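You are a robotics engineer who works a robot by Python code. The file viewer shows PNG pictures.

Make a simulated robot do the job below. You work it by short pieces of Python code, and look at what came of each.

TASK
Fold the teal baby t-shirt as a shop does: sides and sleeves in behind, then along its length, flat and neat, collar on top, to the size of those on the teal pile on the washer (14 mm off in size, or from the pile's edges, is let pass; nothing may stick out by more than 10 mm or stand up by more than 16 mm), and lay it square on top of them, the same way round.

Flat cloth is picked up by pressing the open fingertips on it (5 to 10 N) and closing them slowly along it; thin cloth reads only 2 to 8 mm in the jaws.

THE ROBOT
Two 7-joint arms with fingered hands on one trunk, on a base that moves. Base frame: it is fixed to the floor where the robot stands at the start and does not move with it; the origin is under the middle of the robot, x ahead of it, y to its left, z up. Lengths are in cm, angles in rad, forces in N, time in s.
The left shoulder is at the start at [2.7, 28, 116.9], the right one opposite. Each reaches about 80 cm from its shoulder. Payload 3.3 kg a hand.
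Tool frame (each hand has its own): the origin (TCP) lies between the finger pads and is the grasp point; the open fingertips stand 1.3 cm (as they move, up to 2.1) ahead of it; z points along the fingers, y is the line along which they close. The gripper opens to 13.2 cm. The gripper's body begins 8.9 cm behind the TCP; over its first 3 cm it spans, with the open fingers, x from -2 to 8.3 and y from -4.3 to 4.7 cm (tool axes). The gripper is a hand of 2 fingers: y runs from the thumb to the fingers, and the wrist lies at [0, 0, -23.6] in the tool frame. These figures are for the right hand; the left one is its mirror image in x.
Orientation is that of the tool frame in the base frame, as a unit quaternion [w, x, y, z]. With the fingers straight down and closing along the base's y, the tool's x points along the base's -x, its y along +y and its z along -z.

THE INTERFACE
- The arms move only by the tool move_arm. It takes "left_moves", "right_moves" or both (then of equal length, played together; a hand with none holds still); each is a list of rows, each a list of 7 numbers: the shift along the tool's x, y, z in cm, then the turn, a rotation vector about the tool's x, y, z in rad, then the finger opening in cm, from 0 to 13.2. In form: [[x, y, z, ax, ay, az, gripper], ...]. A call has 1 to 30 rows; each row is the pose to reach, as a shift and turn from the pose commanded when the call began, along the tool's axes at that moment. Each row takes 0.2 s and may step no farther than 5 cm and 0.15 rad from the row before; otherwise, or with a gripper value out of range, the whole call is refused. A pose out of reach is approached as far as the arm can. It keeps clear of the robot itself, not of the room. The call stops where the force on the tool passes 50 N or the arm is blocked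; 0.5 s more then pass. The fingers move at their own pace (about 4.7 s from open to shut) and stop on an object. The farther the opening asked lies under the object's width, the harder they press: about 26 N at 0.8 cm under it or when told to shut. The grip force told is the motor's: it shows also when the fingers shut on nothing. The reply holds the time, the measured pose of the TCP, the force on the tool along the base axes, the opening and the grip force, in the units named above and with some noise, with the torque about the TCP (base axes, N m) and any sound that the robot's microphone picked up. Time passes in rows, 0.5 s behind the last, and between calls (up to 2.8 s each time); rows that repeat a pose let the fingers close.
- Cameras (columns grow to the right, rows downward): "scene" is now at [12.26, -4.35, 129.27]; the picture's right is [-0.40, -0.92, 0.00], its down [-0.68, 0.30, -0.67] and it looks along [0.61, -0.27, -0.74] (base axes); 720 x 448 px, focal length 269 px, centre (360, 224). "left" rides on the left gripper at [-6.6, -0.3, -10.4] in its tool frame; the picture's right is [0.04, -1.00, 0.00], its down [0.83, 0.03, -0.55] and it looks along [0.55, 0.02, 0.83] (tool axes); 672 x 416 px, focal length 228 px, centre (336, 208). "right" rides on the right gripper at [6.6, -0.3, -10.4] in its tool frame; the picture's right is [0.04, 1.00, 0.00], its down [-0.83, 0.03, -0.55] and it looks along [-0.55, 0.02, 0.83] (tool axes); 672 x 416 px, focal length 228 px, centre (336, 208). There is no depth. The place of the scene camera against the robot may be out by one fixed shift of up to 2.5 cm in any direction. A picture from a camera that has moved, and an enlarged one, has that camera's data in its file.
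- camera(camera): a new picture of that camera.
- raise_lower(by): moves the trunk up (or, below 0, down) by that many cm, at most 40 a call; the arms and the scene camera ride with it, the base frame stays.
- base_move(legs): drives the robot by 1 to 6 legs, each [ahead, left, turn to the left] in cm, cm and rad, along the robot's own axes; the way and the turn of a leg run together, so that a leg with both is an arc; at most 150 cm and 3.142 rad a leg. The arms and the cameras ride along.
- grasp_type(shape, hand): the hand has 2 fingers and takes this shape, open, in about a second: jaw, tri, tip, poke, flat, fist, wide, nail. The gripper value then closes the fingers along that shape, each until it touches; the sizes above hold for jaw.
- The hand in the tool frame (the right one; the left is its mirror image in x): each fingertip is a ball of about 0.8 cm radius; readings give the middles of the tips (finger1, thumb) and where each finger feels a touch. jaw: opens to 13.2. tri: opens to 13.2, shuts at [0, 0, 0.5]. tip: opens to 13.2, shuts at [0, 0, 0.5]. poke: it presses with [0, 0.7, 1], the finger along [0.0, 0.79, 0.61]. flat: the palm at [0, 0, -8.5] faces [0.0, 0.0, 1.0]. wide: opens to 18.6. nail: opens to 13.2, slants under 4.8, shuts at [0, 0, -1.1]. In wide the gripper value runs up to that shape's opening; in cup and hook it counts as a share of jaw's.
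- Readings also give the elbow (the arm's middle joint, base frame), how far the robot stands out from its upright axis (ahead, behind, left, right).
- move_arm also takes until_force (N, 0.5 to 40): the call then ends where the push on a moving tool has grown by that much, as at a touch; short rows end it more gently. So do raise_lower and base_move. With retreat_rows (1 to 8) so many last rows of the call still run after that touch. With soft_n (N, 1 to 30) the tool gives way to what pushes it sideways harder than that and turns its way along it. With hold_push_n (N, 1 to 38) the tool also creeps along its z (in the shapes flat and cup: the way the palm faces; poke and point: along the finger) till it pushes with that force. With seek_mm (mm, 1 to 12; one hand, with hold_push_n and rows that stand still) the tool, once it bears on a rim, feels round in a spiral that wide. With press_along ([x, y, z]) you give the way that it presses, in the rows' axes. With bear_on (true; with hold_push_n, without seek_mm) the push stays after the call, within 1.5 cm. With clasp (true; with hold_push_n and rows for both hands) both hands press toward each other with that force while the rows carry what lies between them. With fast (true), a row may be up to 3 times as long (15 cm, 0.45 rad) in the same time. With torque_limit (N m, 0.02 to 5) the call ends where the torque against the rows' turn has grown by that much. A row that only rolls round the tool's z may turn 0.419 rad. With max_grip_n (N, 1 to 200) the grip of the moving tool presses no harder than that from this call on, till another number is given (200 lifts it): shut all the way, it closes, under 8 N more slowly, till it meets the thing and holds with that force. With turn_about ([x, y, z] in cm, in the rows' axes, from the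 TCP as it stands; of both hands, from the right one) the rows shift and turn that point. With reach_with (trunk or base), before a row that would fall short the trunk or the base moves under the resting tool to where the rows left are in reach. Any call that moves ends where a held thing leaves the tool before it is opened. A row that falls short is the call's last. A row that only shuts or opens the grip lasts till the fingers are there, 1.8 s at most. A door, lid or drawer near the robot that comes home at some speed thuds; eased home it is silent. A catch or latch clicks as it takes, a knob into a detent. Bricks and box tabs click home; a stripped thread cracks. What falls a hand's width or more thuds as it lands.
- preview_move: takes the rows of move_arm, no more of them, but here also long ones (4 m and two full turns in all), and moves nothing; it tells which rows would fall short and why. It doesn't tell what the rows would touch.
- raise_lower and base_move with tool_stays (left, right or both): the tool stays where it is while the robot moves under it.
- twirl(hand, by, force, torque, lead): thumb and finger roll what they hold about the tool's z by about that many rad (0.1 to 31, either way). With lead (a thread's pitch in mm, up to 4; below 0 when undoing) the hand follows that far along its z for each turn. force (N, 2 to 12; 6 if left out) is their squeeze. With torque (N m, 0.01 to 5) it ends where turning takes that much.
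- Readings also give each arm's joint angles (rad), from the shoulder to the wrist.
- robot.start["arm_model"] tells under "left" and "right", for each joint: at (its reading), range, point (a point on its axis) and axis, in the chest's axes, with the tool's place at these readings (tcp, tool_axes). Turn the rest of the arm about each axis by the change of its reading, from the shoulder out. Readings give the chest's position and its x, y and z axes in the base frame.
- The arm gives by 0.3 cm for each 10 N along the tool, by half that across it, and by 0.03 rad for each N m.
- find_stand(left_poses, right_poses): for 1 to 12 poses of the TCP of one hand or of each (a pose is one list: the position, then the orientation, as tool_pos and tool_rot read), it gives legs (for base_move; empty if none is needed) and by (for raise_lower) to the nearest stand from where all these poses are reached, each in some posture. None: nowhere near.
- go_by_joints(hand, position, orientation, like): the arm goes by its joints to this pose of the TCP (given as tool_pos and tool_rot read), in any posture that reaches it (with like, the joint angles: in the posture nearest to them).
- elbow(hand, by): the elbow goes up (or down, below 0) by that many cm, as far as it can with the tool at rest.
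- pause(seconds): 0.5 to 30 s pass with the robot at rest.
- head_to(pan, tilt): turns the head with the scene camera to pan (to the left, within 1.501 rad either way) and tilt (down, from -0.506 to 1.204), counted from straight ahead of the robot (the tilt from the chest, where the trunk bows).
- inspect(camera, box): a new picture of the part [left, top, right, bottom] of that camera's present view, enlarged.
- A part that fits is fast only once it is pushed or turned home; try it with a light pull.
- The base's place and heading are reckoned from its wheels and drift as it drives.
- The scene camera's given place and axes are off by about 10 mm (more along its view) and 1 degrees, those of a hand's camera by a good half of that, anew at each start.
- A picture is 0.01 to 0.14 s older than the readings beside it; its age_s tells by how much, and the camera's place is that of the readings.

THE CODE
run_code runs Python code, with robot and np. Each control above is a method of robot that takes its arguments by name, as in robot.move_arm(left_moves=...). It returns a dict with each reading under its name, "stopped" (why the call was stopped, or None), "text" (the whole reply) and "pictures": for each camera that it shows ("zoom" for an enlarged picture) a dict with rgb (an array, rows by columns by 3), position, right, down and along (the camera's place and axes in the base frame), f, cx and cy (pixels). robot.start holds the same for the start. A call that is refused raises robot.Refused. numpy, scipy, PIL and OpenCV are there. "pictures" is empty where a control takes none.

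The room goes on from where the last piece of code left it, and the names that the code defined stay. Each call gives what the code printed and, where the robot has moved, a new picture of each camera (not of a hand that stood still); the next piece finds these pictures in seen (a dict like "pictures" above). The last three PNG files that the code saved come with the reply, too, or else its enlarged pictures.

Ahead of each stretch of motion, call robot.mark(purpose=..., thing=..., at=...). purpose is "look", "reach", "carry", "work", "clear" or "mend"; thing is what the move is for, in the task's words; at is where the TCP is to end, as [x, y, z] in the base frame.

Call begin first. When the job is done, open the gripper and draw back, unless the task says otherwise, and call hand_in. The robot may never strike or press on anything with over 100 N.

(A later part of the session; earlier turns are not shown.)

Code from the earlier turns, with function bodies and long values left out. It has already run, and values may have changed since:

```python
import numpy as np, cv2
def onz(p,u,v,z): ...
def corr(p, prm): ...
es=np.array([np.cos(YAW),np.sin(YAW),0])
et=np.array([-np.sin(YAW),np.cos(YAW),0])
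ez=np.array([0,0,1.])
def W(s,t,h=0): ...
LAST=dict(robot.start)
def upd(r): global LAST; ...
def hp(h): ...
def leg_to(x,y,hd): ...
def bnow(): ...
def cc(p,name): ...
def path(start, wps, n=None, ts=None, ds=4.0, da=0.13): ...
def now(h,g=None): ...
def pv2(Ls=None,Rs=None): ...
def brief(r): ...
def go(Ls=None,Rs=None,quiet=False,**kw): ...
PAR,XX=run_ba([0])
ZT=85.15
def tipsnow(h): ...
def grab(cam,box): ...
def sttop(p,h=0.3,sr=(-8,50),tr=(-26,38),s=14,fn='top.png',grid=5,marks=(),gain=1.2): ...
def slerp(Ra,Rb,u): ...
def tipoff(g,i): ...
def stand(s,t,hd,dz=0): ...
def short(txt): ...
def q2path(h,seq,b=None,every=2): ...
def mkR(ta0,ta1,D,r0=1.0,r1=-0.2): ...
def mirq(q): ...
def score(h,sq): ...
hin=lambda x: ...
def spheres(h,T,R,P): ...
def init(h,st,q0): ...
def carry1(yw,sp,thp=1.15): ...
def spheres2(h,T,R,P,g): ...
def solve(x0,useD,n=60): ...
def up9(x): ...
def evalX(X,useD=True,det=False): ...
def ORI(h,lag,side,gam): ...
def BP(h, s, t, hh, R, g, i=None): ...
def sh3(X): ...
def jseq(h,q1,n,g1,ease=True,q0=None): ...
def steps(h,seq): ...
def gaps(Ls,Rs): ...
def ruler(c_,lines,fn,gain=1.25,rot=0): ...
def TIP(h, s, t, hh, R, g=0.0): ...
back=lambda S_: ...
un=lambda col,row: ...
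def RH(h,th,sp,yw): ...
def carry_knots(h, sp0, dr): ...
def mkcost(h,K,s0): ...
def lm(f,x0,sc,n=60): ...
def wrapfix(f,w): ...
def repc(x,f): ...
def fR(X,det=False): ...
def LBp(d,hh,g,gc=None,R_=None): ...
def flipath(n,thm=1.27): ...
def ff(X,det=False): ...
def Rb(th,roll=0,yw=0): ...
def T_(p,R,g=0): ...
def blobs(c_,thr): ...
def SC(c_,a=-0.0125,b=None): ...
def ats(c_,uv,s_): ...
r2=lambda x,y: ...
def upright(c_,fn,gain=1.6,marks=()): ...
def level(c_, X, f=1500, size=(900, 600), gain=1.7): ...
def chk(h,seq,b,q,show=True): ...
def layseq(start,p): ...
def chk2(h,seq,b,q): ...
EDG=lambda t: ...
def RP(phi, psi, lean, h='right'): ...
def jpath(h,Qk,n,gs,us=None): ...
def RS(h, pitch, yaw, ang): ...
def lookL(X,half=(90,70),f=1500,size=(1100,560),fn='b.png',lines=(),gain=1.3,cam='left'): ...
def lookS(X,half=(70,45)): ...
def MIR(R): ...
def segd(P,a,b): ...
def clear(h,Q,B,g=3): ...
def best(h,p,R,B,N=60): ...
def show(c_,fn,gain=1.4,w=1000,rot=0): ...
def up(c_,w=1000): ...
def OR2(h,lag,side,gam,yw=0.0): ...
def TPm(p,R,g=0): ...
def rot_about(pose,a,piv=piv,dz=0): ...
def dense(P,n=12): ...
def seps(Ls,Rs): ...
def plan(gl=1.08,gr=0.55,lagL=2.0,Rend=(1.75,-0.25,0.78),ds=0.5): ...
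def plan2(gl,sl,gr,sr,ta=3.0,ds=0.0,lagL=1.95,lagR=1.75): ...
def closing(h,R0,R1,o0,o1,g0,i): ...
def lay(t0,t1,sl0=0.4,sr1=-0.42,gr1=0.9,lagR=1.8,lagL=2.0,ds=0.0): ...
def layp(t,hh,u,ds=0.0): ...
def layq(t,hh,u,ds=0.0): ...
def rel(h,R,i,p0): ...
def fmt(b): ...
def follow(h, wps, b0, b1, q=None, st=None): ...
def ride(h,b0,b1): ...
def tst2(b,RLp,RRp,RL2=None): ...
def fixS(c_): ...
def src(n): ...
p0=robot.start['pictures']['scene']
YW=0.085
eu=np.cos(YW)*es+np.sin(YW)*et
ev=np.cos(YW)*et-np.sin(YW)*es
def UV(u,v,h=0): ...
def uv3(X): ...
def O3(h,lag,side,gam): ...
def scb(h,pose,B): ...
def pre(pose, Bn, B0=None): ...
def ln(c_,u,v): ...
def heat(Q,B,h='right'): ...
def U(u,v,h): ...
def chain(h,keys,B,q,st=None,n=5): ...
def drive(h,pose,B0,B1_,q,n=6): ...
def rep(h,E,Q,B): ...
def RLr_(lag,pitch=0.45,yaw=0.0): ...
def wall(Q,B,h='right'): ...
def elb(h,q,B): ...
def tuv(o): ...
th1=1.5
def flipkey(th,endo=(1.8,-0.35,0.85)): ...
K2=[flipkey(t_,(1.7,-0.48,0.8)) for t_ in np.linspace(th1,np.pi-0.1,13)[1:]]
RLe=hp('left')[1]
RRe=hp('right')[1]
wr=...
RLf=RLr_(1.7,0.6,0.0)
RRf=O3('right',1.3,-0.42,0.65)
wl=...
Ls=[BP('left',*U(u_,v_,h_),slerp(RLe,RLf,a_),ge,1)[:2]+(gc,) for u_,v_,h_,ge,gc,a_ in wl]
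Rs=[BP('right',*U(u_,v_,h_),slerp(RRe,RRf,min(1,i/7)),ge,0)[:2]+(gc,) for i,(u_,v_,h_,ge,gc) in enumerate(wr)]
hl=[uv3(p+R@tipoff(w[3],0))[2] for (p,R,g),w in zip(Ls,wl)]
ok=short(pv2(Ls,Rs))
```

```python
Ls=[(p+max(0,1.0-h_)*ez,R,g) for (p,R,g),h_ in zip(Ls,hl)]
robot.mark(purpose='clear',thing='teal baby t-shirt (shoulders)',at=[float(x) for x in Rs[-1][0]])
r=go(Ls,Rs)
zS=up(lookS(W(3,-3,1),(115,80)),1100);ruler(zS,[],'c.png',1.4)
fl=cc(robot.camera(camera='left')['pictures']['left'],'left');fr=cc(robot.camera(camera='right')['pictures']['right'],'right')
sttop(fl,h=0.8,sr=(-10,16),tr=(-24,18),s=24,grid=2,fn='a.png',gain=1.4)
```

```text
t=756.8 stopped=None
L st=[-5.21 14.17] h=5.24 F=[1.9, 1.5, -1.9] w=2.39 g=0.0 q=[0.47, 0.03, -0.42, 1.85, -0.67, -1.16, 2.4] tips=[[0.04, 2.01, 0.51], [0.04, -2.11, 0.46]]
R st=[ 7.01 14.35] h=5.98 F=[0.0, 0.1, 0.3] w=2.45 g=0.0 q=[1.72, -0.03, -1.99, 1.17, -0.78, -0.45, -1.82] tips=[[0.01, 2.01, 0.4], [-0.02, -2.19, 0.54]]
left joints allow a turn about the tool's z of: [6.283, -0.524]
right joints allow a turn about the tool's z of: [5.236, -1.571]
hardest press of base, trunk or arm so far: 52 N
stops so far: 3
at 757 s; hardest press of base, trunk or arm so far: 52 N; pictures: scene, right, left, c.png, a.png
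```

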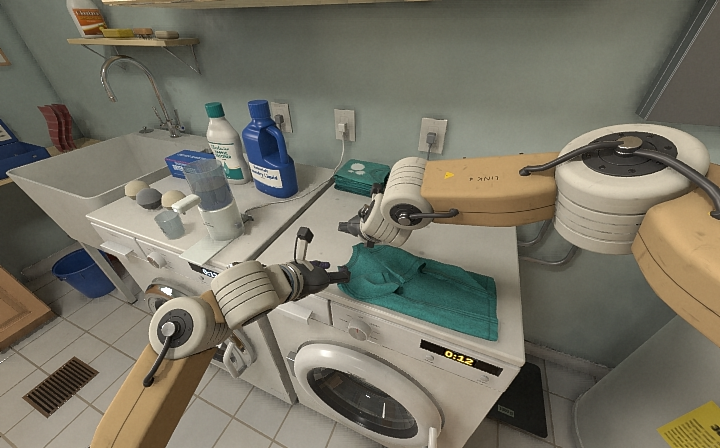

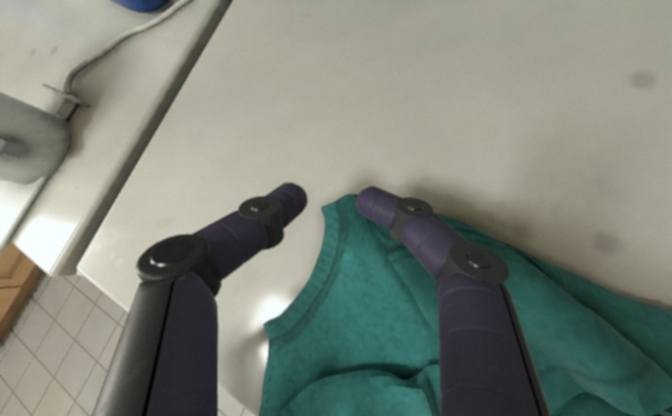

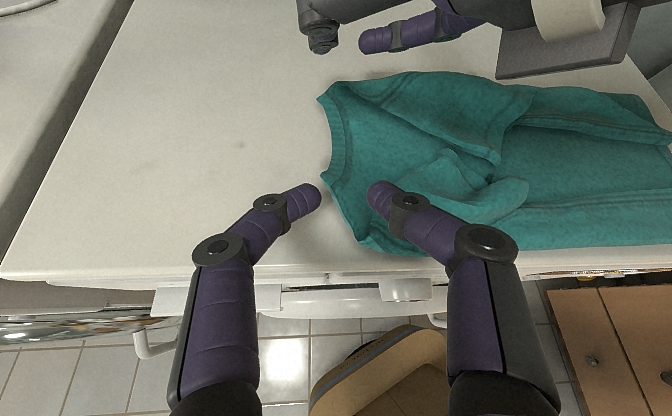

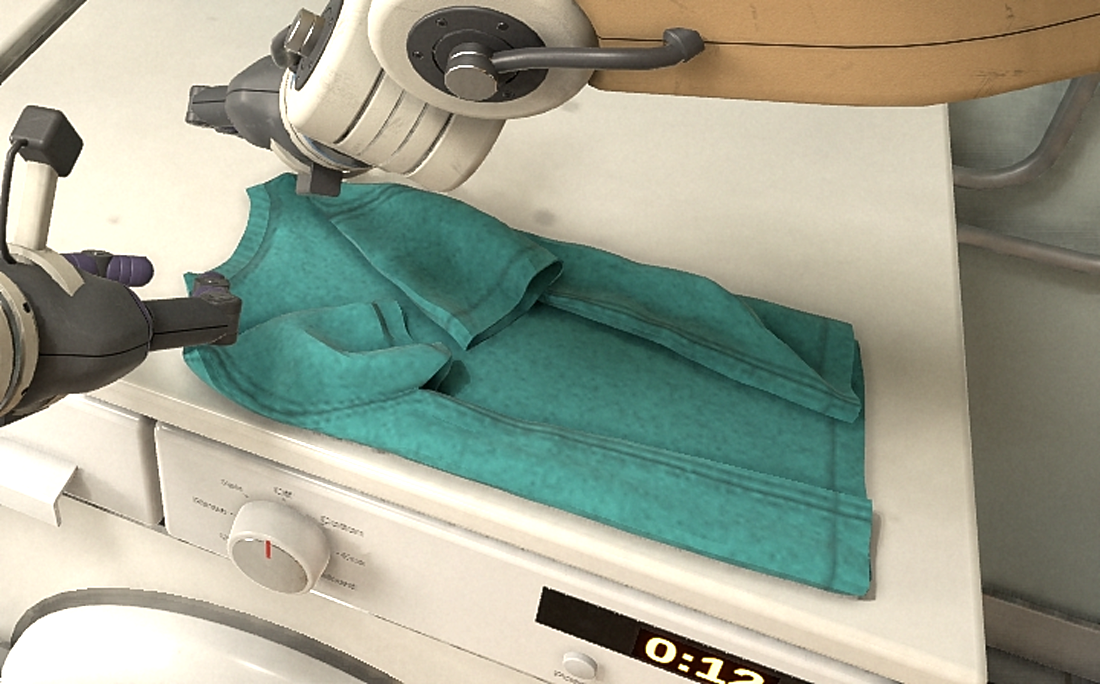

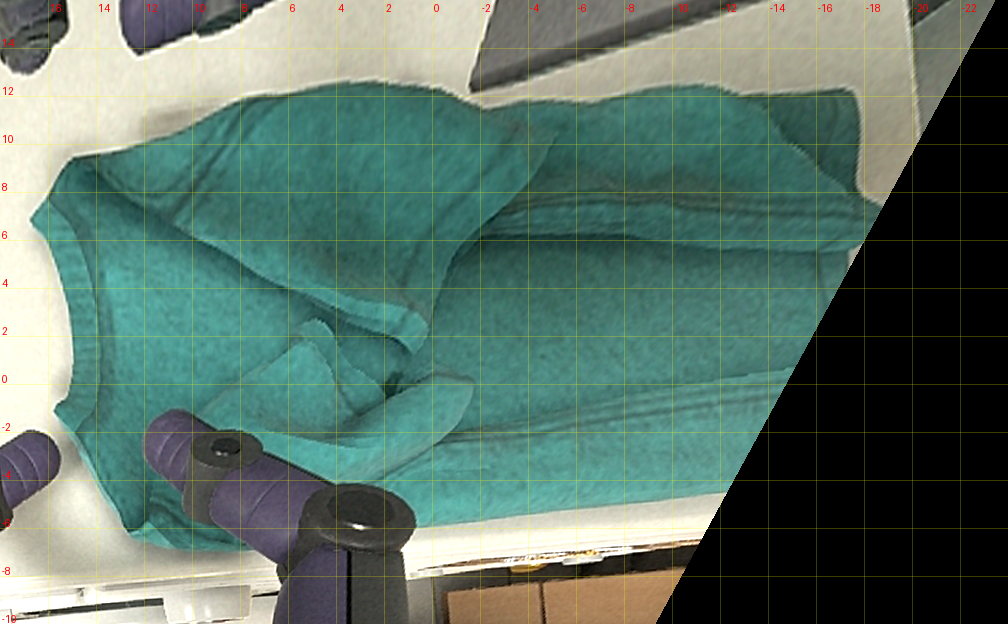

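```python
def uvtop(p,h=0.5,ur=(-10,16),vr=(-24,18),s=26,fn='a.png',grid=2,marks=(),gain=1.3):
    global es,et
    e0,e1=es,et
    O=W(0,0,0);es,et=eu,ev
    try:
        H=int((ur[1]-ur[0])*s);Wd=int((vr[1]-vr[0])*s)
        I=sttop(p,h=h,sr=ur,tr=vr,s=s,fn=fn,grid=grid,marks=marks,gain=gain)
    finally: es,et=e0,e1
    return I
zL1=grab('left',[300,50,520,270]);zL2=grab('left',[470,50,672,270])
uvtop([zL2,zL1],h=0.6,fn='a.png',gain=1.5)
zS1=lookS(W(2,7,1),(56,50));zS2=lookS(W(4,-9,1),(64,56));uvtop([zS1,zS2],h=0.6,fn='c.png',gain=1.5)
p0u=up(corr(p0,PAR['scene']),2160);sttop(p0u,h=0.2,sr=(-4,40),tr=(-26,24),s=20,fn='b.png',grid=2,gain=1.5)
```

```text
at 757 s; hardest press of base, trunk or arm so far: 52 N; pictures: a.png, c.png, b.png
```

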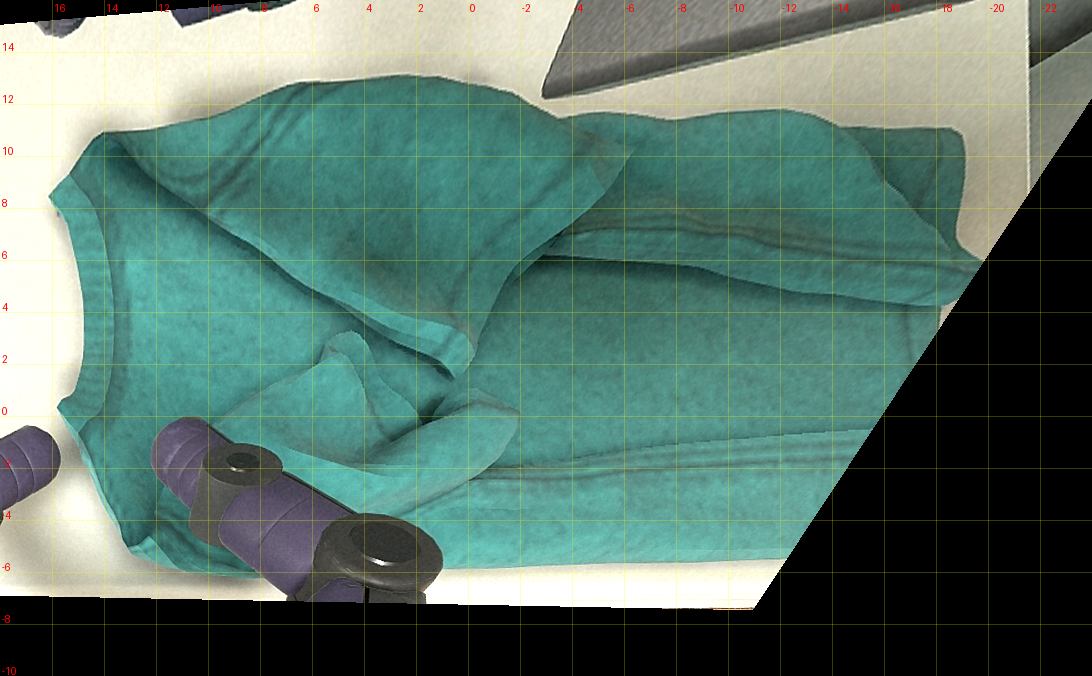

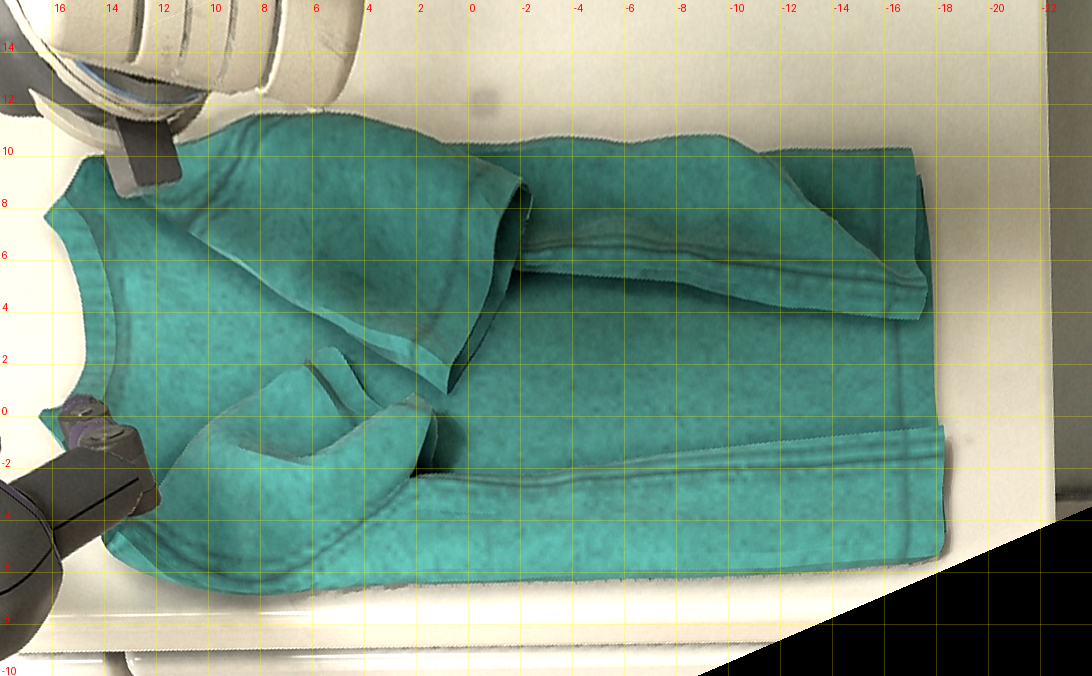

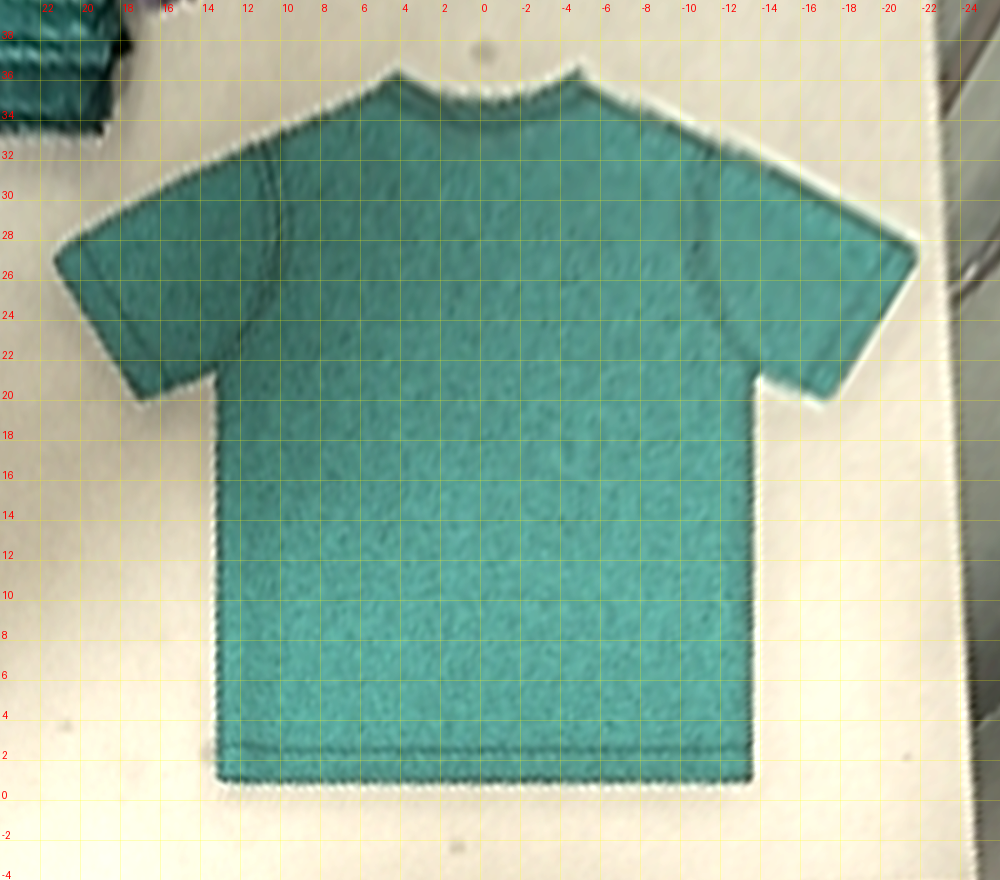

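```python
zS=up(lookS(W(*U(1.5,4,1)),(42,30)),1200);ruler(zS,[],'c.png',1.7)
zL=up(grab('left',[400,105,560,235]),1100);ruler(zL,[],'a.png',1.8)
zR=up(grab('right',[250,290,560,416]),1100);ruler(zR,[],'b.png',1.9)
```

```text
at 757 s; hardest press of base, trunk or arm so far: 52 N; pictures: c.png, a.png, b.png
```

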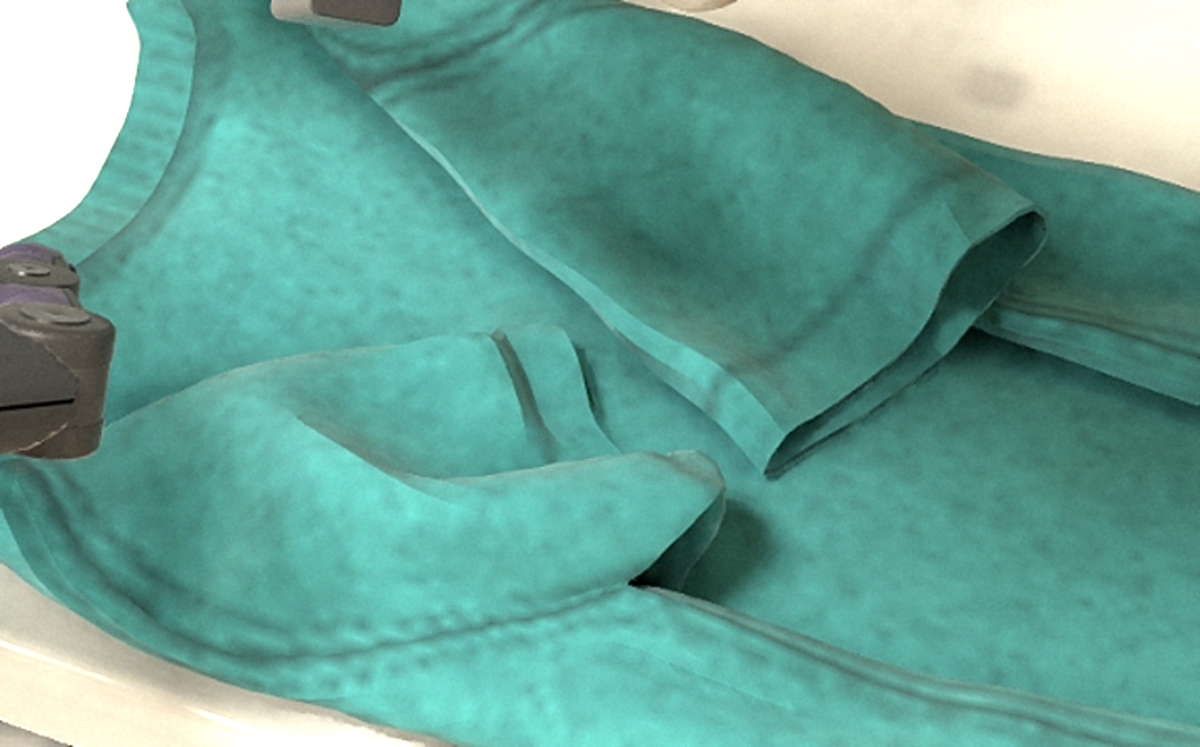

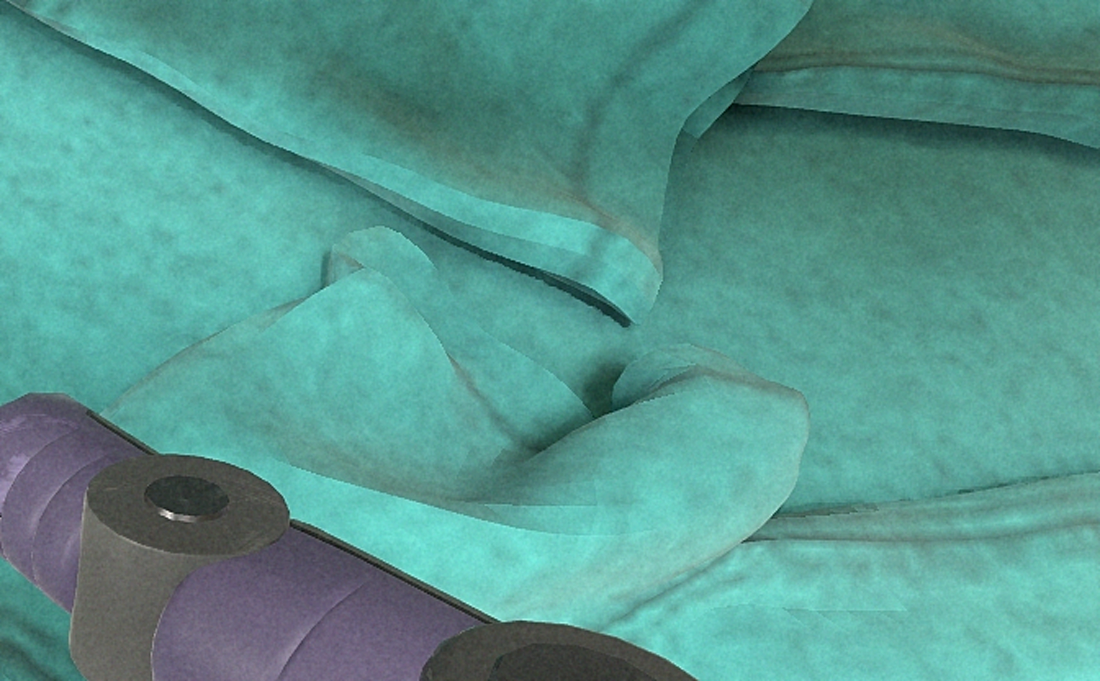

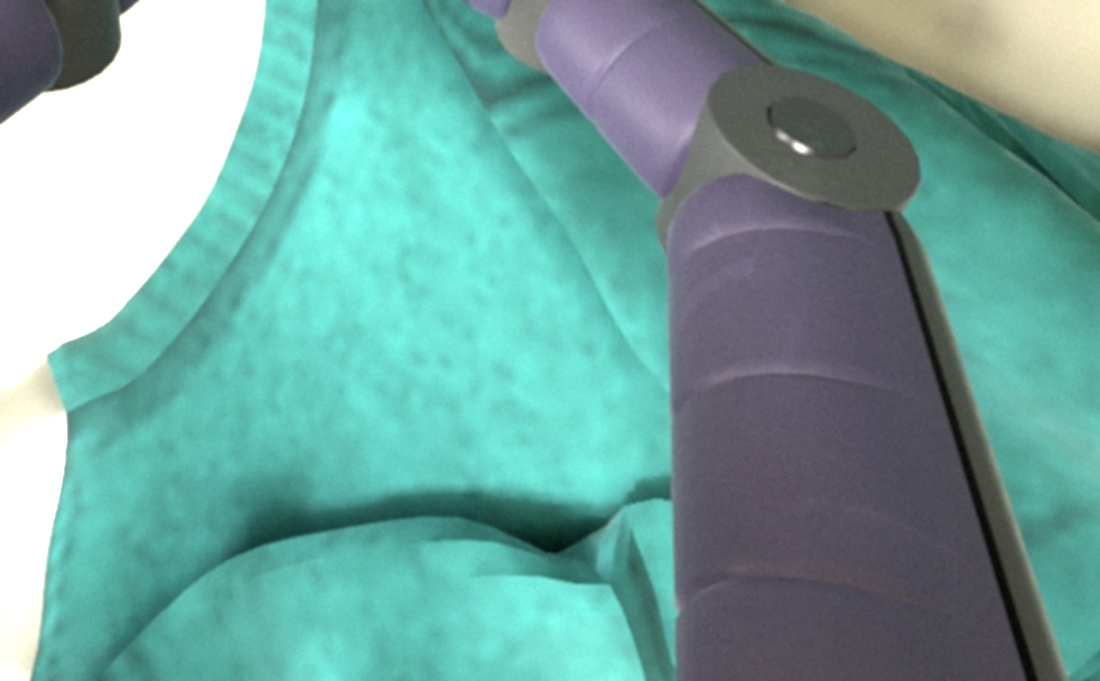

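```python
def SH(c_,du,dv): d=dict(c_);d['position']=np.array(c_['position'])+du*eu+dv*ev;return d
print('far cuff corner, on body: L',uv3(onz(zL,635,326,ZT+0.4)),'S',uv3(onz(zS,768,476,ZT+0.4)))
print('near neck R',uv3(onz(zR,50,356,ZT+0.5)))
zS_=SH(zS,0.3,-0.4)
for nm,o in [('far corner',[(zS_,768,476),(zL,635,326)]),('far corner top',[(zS_,783,435),(zL,660,275)]),('near tip',[(zS_,556,327),(zL,388,228)]),('near ridge',[(zS_,493,335),(zL,362,267),(zR,608,585)]),('near ridge LR',[(zL,362,267),(zR,608,585)]),('near band start',[(zL,335,245),(zR,622,508)]),('bulge',[(zS_,722,480),(zL,808,405)]),('armpit',[(zS_,630,583),(zL,748,540)]),('valley',[(zS_,535,455),(zL,530,450)])]:
    print(nm,tuv(o))
```

```text
far cuff corner, on body: L [1.52 0.32 0.4 ] S [0.96 0.76 0.4 ]
near neck R [-1.2  16.28  0.5 ]
far corner (array([1.42, 0.36, 0.36]), array([0.1, 0.1]))
far corner top (array([1.93, 0.28, 1.01]), array([0.15, 0.15]))
near tip (array([2.74, 4.78, 1.04]), array([0.13, 0.13]))
near ridge (array([1.42, 5.76, 1.74]), array([0.21, 0.19, 0.17]))
near ridge LR (array([1.4 , 5.98, 2.05]), array([0.03, 0.03]))
near band start (array([2.27, 5.96, 1.41]), array([0.03, 0.03]))
bulge (array([-1.34,  0.62,  2.96]), array([0.03, 0.03]))
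armpit (array([-3.16,  1.5 ,  2.15]), array([0.09, 0.09]))
valley (array([-1.37,  3.92,  1.91]), array([0.19, 0.19]))
at 757 s; hardest press of base, trunk or arm so far: 52 N; pictures: none, as the robot has not moved
```

```python
def RU(h,pitch,az,ang=0): return RS(h,pitch,az+YW,ang)      # azimuth counted from the washer's depth axis
def TU(u,v,hh,R,g): return T_(U(u,v,hh),R,g)
RLn=RU('left',0.9,-0.53,0.09);RRw=RU('right',0.9,0.98,-0.1)
gL=2.4
Lg=BP('left',*U(2.55,7.55,1.1),RLn,gL,0);print(uv3(Lg[0]+RLn@tipoff(gL,1)))
n=11
Ls=path(now('left',2.4),[(Lg[0]+4.6*ez-1.5*eu+1.5*ev,slerp(hp('left')[1],RLn,0.75),2.4),(Lg[0]+3.0*ez,RLn,gL)],n=n,ts=[0.7,1])
Rs=path(now('right',2.45),[TU(9.5,5,8,slerp(hp('right')[1],RRw,0.5),2.5),TU(8.5,-4,7.5,RRw,2.5)],n=8);Rs+=[Rs[-1]]*3
print(short(pv2(Ls,Rs)),steps('left',Ls),steps('right',Rs),gaps(Ls,Rs)[0],q2path('right',Rs)[-1].round(2),q2path('left',Ls)[-1].round(2),wall(q2path('right',Rs),bnow()).min())
```

```text
[0.78 3.97 1.32]
every row is in reach (np.float64(1.36), np.float64(0.055)) (np.float64(2.41), np.float64(0.068)) [6.2 7.3 7.5 7.4 7.3 7.6 8.2 9.  8.5 8.  7.8] [ 1.97  0.63 -2.17  1.78 -0.6  -0.18 -2.43] [ 0.92 -0.31 -0.18  1.03 -1.14 -1.19  2.2 ] 24.599999999999994
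at 757 s; hardest press of base, trunk or arm so far: 52 N; pictures: scene
```

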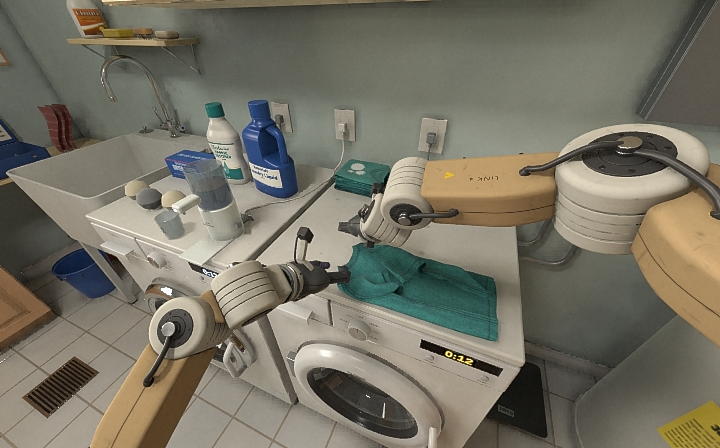

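```python
PLs=[Lg,TU(-14,7,9,RU('left',0.75,-0.3),0),TU(-5,7,15,RU('left',0.8,-0.2),0),TU(9,6.5,2,RU('left',0.85,-0.1),0)]
PRs=[TU(2.5,1.7,1.3,RRw,2.4),TU(17,7,10,RU('right',0.8,0.55),0),TU(-3,6.5,2,RU('right',0.95,0.55),0),TU(4.5,-17,1.3,RU('right',0.9,1.45,-0.1),2),TU(16,-17,3,RU('right',0.9,1.4,-0.1),0)]
qL=np.array(LAST['left_joint angles']);qR=np.array(LAST['right_joint angles'])
for b_ in [(-45,-12,0.4),(-45,-8,0.4),(-44,-12,0.5),(-44,-8,0.5),(-44,-15,0.45),(-47,-8,0.3),(-44,-5,0.35)]:
    B=stand(*b_,bnow()[3]);o=[]
    for h,k,q in (('left',PLs,qL),('right',PRs,qR)):
        E0,Q0=drive(h,now(h),bnow(),B,q);E,Q=chain(h,k,B,Q0[-1],now(h),n=4);o.append('%.1f '%E0.max()+rep(h,E,Q,B)[:23]+' q4min %.2f'%Q[:,3].min()+' '+' '.join(scb(h,p,B) for p in k))
    print(b_,*o,sep=' | ')
```

```text
(-45, -12, 0.4) | 0.0 l e4.6 q2 -0.32 db -5.1 q4min 1.45  5.4   -   5.7  9.0 | 0.0 r e6.4 q2 -0.23 db 3.8  q4min 0.88  6.1  5.7  4.6  4.8  9.5
(-45, -8, 0.4) | 0.0 l e2.7 q2 -0.32 db -3.6 q4min 1.40  6.9   -   5.4  7.9 | 0.0 r e9.0 q2 -0.13 db 5.2  q4min 0.61  6.1  9.4  5.5  6.1  8.8
(-44, -12, 0.5) | 0.0 l e5.2 q2 -0.32 db -7.6 q4min 1.35  5.3   -   7.0  7.8 | 0.0 r e7.1 q2 -0.16 db 4.7  q4min 1.20  8.7  9.7  5.2  3.4  8.3
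(-44, -8, 0.5) | 0.0 l e4.1 q2 -0.32 db -7.8 q4min 1.30  5.6   -   5.4  5.6 | 0.0 r e9.7 q2 -0.07 db 6.0  q4min 0.73  8.6  8.2  5.0  4.8  7.5
(-44, -15, 0.45) | 0.0 l e6.5 q2 -0.32 db -7.3 q4min 1.46  6.3   -   5.4  8.4 | 0.0 r e4.8 q2 -0.28 db 3.0  q4min 0.88  7.6  5.6  3.6  3.0  8.1
(-47, -8, 0.3) | 0.0 l e3.3 q2 -0.32 db -2.5 q4min 1.43  7.5   -   6.3  8.8 | 0.0 r e8.3 q2 -0.22 db 4.0  q4min 0.30  6.2  4.4  4.7  8.3  7.0
(-44, -5, 0.35) | 0.0 l e3.0 q2 -0.32 db -4.4 q4min 1.47  8.6   -   2.7  7.5 | 0.0 r e10.4 q2 -0.11 db 5.5 q4min 0.49  5.6  9.9  5.5  7.2  8.6
at 757 s; hardest press of base, trunk or arm so far: 52 N; pictures: none, as the robot has not moved
```

```python
PLs=[Lg,TU(-6,7.5,12,RU('left',0.85,-0.35),0),TU(7.8,6.8,2,RU('left',0.85,-0.15),0)]
PRs=[TU(2.5,1.7,1.3,RRw,2.4),TU(12,6,12,RU('right',0.85,0.8),0),TU(20,7,7,RU('right',0.7,0.8),0),TU(11,7,12,RU('right',0.9,0.7),0),TU(-1,6.8,2.3,RU('right',0.95,0.6),0)]
for b_ in [(-47.8,-15.9,0.638),(-46,-11,0.45),(-47,-8,0.4),(-48,-10,0.5),(-46,-7,0.45),(-49,-6,0.4)]:
    B=stand(*b_,bnow()[3]);o=[]
    for h,k,q in (('left',PLs,qL),('right',PRs,qR)):
        E0,Q0=drive(h,now(h),bnow(),B,q);E,Q=chain(h,k,B,Q0[-1],now(h),n=4);o.append('%.1f '%E0.max()+rep(h,E,Q,B)[:23]+' q4min %.2f'%Q[:,3].min()+' '+' '.join(scb(h,p,B) for p in k))
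    print(b_,*o,sep=' | ')
print(gaps([PLs[1]]*2+[PLs[2]],[PRs[0],PRs[1],PRs[2]])[0])
```

```text
(-47.8, -15.9, 0.638) | 0.0 l e8.2 q2 -0.32 db 0.3 q4min 0.82  6.8  9.1  3.3 | 0.0 r e0.0 q2 -0.01 db 6.9  q4min 1.04  8.2  9.8  9.8  8.1  5.6
(-46, -11, 0.45) | 0.0 l e7.8 q2 -0.32 db -1.6 q4min 1.38  5.4  7.6  8.1 | 0.0 r e0.0 q2 -0.10 db 5.6  q4min 0.97  6.3  9.5  8.0  9.5  6.5
(-47, -8, 0.4) | 0.0 l e7.0 q2 -0.32 db -1.7 q4min 1.36  5.6  7.9  8.1 | 0.0 r e0.0 q2 -0.06 db 6.2  q4min 0.93  5.6  8.6  8.7 10.0  6.6
(-48, -10, 0.5) | 0.0 l e8.6 q2 -0.32 db -0.9 q4min 1.06  6.2  8.1  5.5 | 0.0 r e0.0 q2 0.00 db 7.1 h q4min 1.01  5.7  8.8  8.5  9.7  7.3
(-46, -7, 0.45) | 0.0 l e6.9 q2 -0.32 db -1.9 q4min 1.33  5.6  8.2  6.7 | 0.0 r e0.0 q2 0.01 db 7.1 h q4min 1.17  6.1  9.0  9.5  8.9  6.7
(-49, -6, 0.4) | 0.0 l e8.1 q2 -0.32 db -1.1 q4min 1.19  5.3  8.1  6.1 | 0.0 r e0.0 q2 0.02 db 7.4 h q4min 0.87  6.8  9.2  9.2 10.5  7.7
[6.5 8.9 3.5]
at 757 s; hardest press of base, trunk or arm so far: 52 N; pictures: none, as the robot has not moved
```

```python
BC=stand(-47,-9,0.42,bnow()[3])
print([uv3(pre(now(h),bnow(),BC)[0]) for h in ('left','right')])
robot.mark(purpose='reach',thing='teal baby t-shirt (near cuff)',at=[float(x) for x in Lg[0]])
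r=upd(robot.base_move(legs=[leg_to(*BC[:3])]));brief(r);print(bnow())
fl=cc(robot.camera(camera='left')['pictures']['left'],'left');fr=cc(robot.camera(camera='right')['pictures']['right'],'right')
zS=up(lookS(W(*U(2,3,1)),(60,44)),1200);ruler(zS,[],'c.png',1.6)
uvtop(fl,h=0.6,fn='a.png',gain=1.5)
for p in PLs: print(best('left',p[0],p[1],bnow()))
```

```text
[array([ 1.96, 11.04,  5.24]), array([13.67,  7.56,  5.98])]
t=758.3 stopped=None
L st=[ 0.87 11.45] h=5.24 F=[2.1, 0.9, -1.6] w=2.39 g=0.1 q=[0.47, 0.03, -0.42, 1.85, -0.67, -1.16, 2.4] tips=[[0.04, 2.01, 0.51], [0.04, -2.11, 0.46]]
R st=[12.89  9.17] h=5.95 F=[-0.1, 0.2, 0.6] w=2.45 g=0.0 q=[1.72, -0.03, -1.99, 1.16, -0.78, -0.44, -1.82] tips=[[0.01, 2.01, 0.4], [-0.02, -2.19, 0.54]]
hardest press of base, trunk or arm so far: 52 N
stops so far: 3
(-0.68, -29.87, 0.42, 0.060000000000002274)
(np.float64(6.3), array([ 1.85,  0.05, -2.25,  1.58, -0.42, -0.23, -2.3 ]), np.float64(24.0), np.float64(6.6), np.float64(8.1))
(np.float64(8.2), array([ 2.2 ,  0.14, -2.08,  2.1 , -0.74, -0.39, -1.83]), np.float64(31.6), np.float64(17.8), np.float64(7.2))
(np.float64(8.1), array([ 1.45,  0.  , -1.59,  1.22, -0.92, -0.61, -2.56]), np.float64(20.4), np.float64(7.0), np.float64(7.4))
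at 758 s; hardest press of base, trunk or arm so far: 52 N; pictures: scene, right, left, c.png, a.png
```

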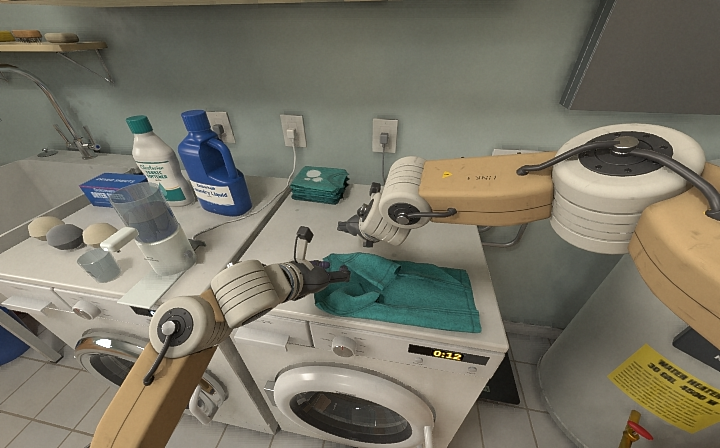

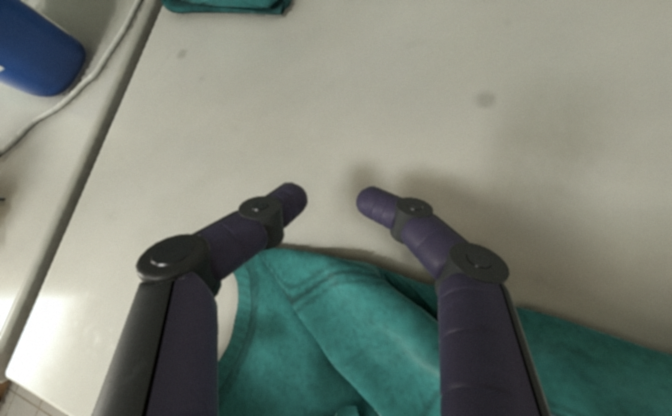

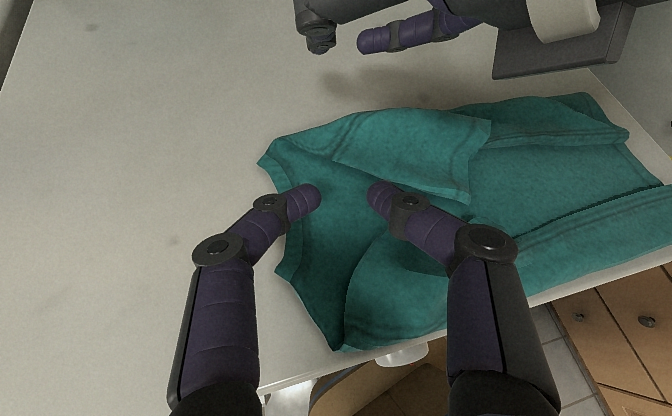

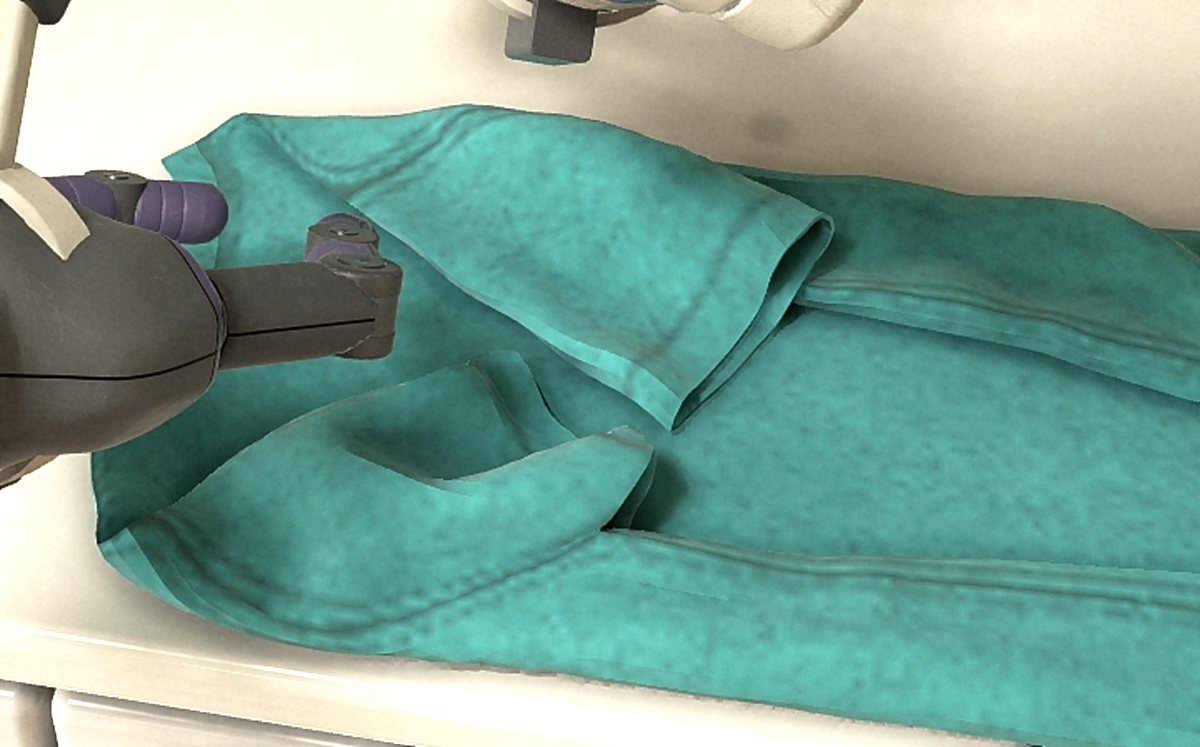

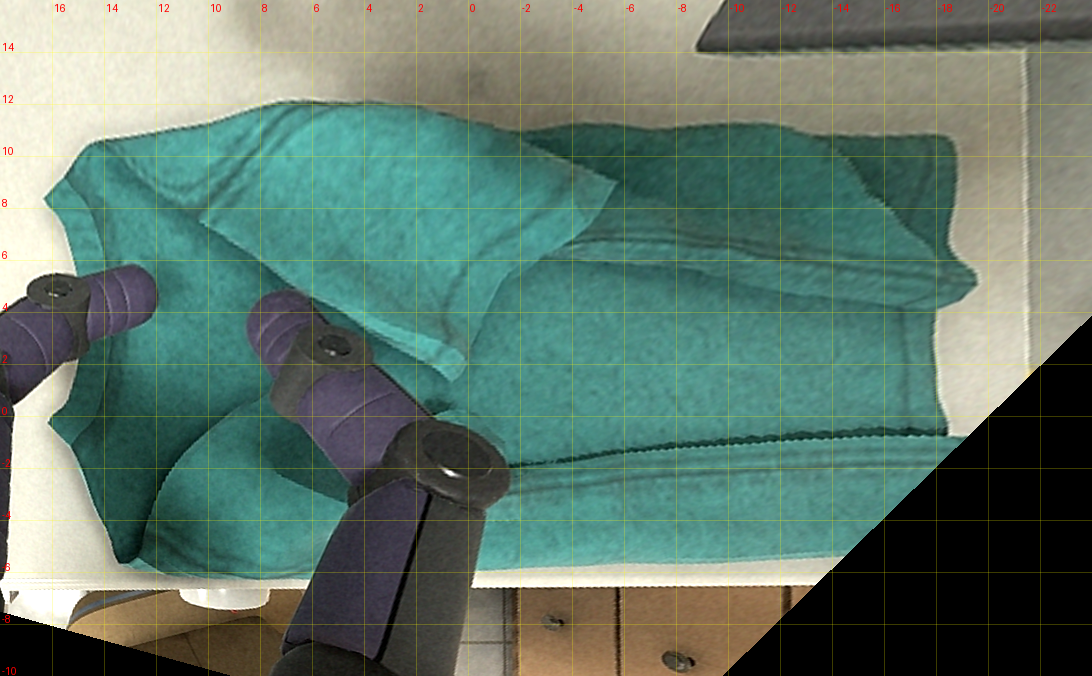

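```python
qL=np.array(LAST['left_joint angles'])
for pit,az,pit2,az2 in [(0.9,-0.53,0.85,-0.35),(0.7,-0.45,0.55,-0.2),(0.65,-0.4,0.45,-0.15),(0.7,-0.45,0.4,-0.3)]:
    R1=RU('left',pit,az,0.09);k=[BP('left',*U(2.5,7.6,1.1),R1,gL,0),TU(-5.5,7.5,12,RU('left',pit2,az2),0),TU(7.8,6.8,2,RU('left',0.65,-0.1),0)]
    E,Q=chain('left',k,bnow(),qL,now('left'),n=6);sq=path(now('left'),k,n=27)
    print(pit,az,rep('left',E,Q,bnow()),Q[5::6].round(1).tolist(),short(pv2(sq)))
```

```text
0.9 -0.53 l e7.7 q2 -0.32 db -1.5 [[0.6, -0.3, -0.1, 1.4, -1.2, -1.4, 2.4], [0.5, -0.3, -0.5, 2.1, -0.1, -1.9, 1.5], [0.7, -0.1, -0.9, 1.5, 0.1, -1.1, 2.0]] [('left', '11, 12, 13, 14, 15, 16, 17, 18', '(1 is at the shoulder)')]
0.7 -0.45 l e0.0 q2 -0.06 db 1.9 [[0.5, -0.0, -0.5, 1.7, -0.8, -1.1, 2.3], [0.4, -0.1, -0.5, 2.2, -0.8, -1.6, 2.5], [1.0, 0.1, -1.2, 1.4, -0.4, -1.1, 2.9]] every row is in reach
0.65 -0.4 l e0.0 q2 -0.00 db 2.6 [[0.5, 0.0, -0.6, 1.7, -0.5, -1.1, 2.3], [1.1, 0.4, -1.5, 2.3, 0.2, -1.5, 2.8], [0.7, -0.0, -0.9, 1.5, -0.0, -1.1, 2.3]] every row is in reach
0.7 -0.45 l e0.0 q2 -0.04 db 3.1 [[0.5, -0.0, -0.5, 1.7, -0.8, -1.1, 2.3], [0.7, 0.4, -1.2, 2.3, 0.3, -1.3, 2.2], [0.7, -0.0, -0.9, 1.5, 0.0, -1.1, 2.2]] every row is in reach
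at 758 s; hardest press of base, trunk or arm so far: 52 N; pictures: scene
```

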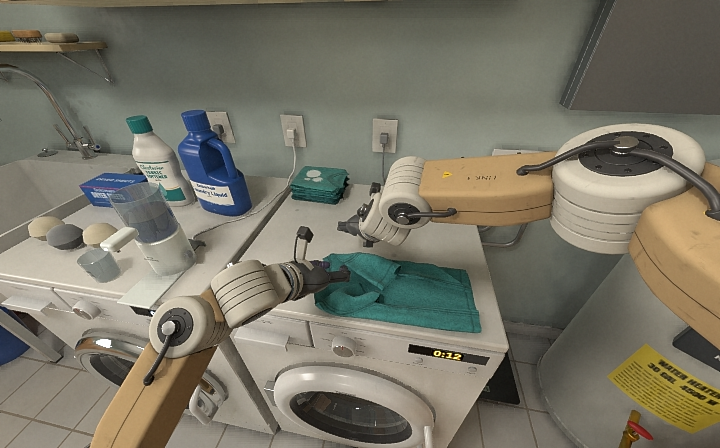

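```python
RLn=RU('left',0.72,-0.48,0.09);Lg=BP('left',*U(2.5,7.65,1.1),RLn,gL,0);print(uv3(Lg[0]+RLn@tipoff(gL,1)))
n=7
Ls=path(now('left',2.4),[(Lg[0]+2.3*ez,RLn,gL)],n=n);Rs=path(now('right',2.45),[TU(10,-2,7,RRw,2.5)],n=n)
ok=short(pv2(Ls,Rs));print(ok,steps('left',Ls),steps('right',Rs),gaps(Ls,Rs)[0].min())
if ok=='every row is in reach':
    r=go(Ls,Rs)
    zL=up(grab('left',[250,130,450,290]),1000);ruler(zL,[[Lg[0]+RLn@tipoff(gL,i)] for i in (0,1)],'a.png',1.6)
    zR=up(grab('right',[40,130,400,416]),1000);ruler(zR,[[Lg[0]+RLn@tipoff(gL,i)] for i in (0,1)],'b.png',1.8)
    zS=up(lookS(W(*U(1.5,4,1)),(42,30)),1000);ruler(zS,[],'c.png',1.6)
```

```text
[0.87 4.01 1.37]
every row is in reach (np.float64(0.79), np.float64(0.035)) (np.float64(1.58), np.float64(0.105)) 6.0
t=760.8 stopped=None
L st=[0.9  6.13] h=3.83 F=[1.9, 0.7, -1.5] w=2.39 g=0.0 q=[0.54, -0.17, -0.26, 1.66, -1.05, -1.22, 2.38] tips=[[0.04, 2.01, 0.51], [0.04, -2.11, 0.46]]
R st=[ 9.96 -1.37] h=7.31 F=[-0.1, 0.3, 0.4] w=2.45 g=0.0 q=[1.93, 0.44, -2.16, 1.58, -0.51, -0.0, -2.55] tips=[[0.01, 2.01, 0.4], [-0.02, -2.19, 0.54]]
left joints allow a turn about the tool's z of: [6.283, 0.0]
right joints allow a turn about the tool's z of: [6.283, -0.524]
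hardest press of base, trunk or arm so far: 52 N
stops so far: 3
at 761 s; hardest press of base, trunk or arm so far: 52 N; pictures: scene, right, left, a.png, b.png, c.png
```

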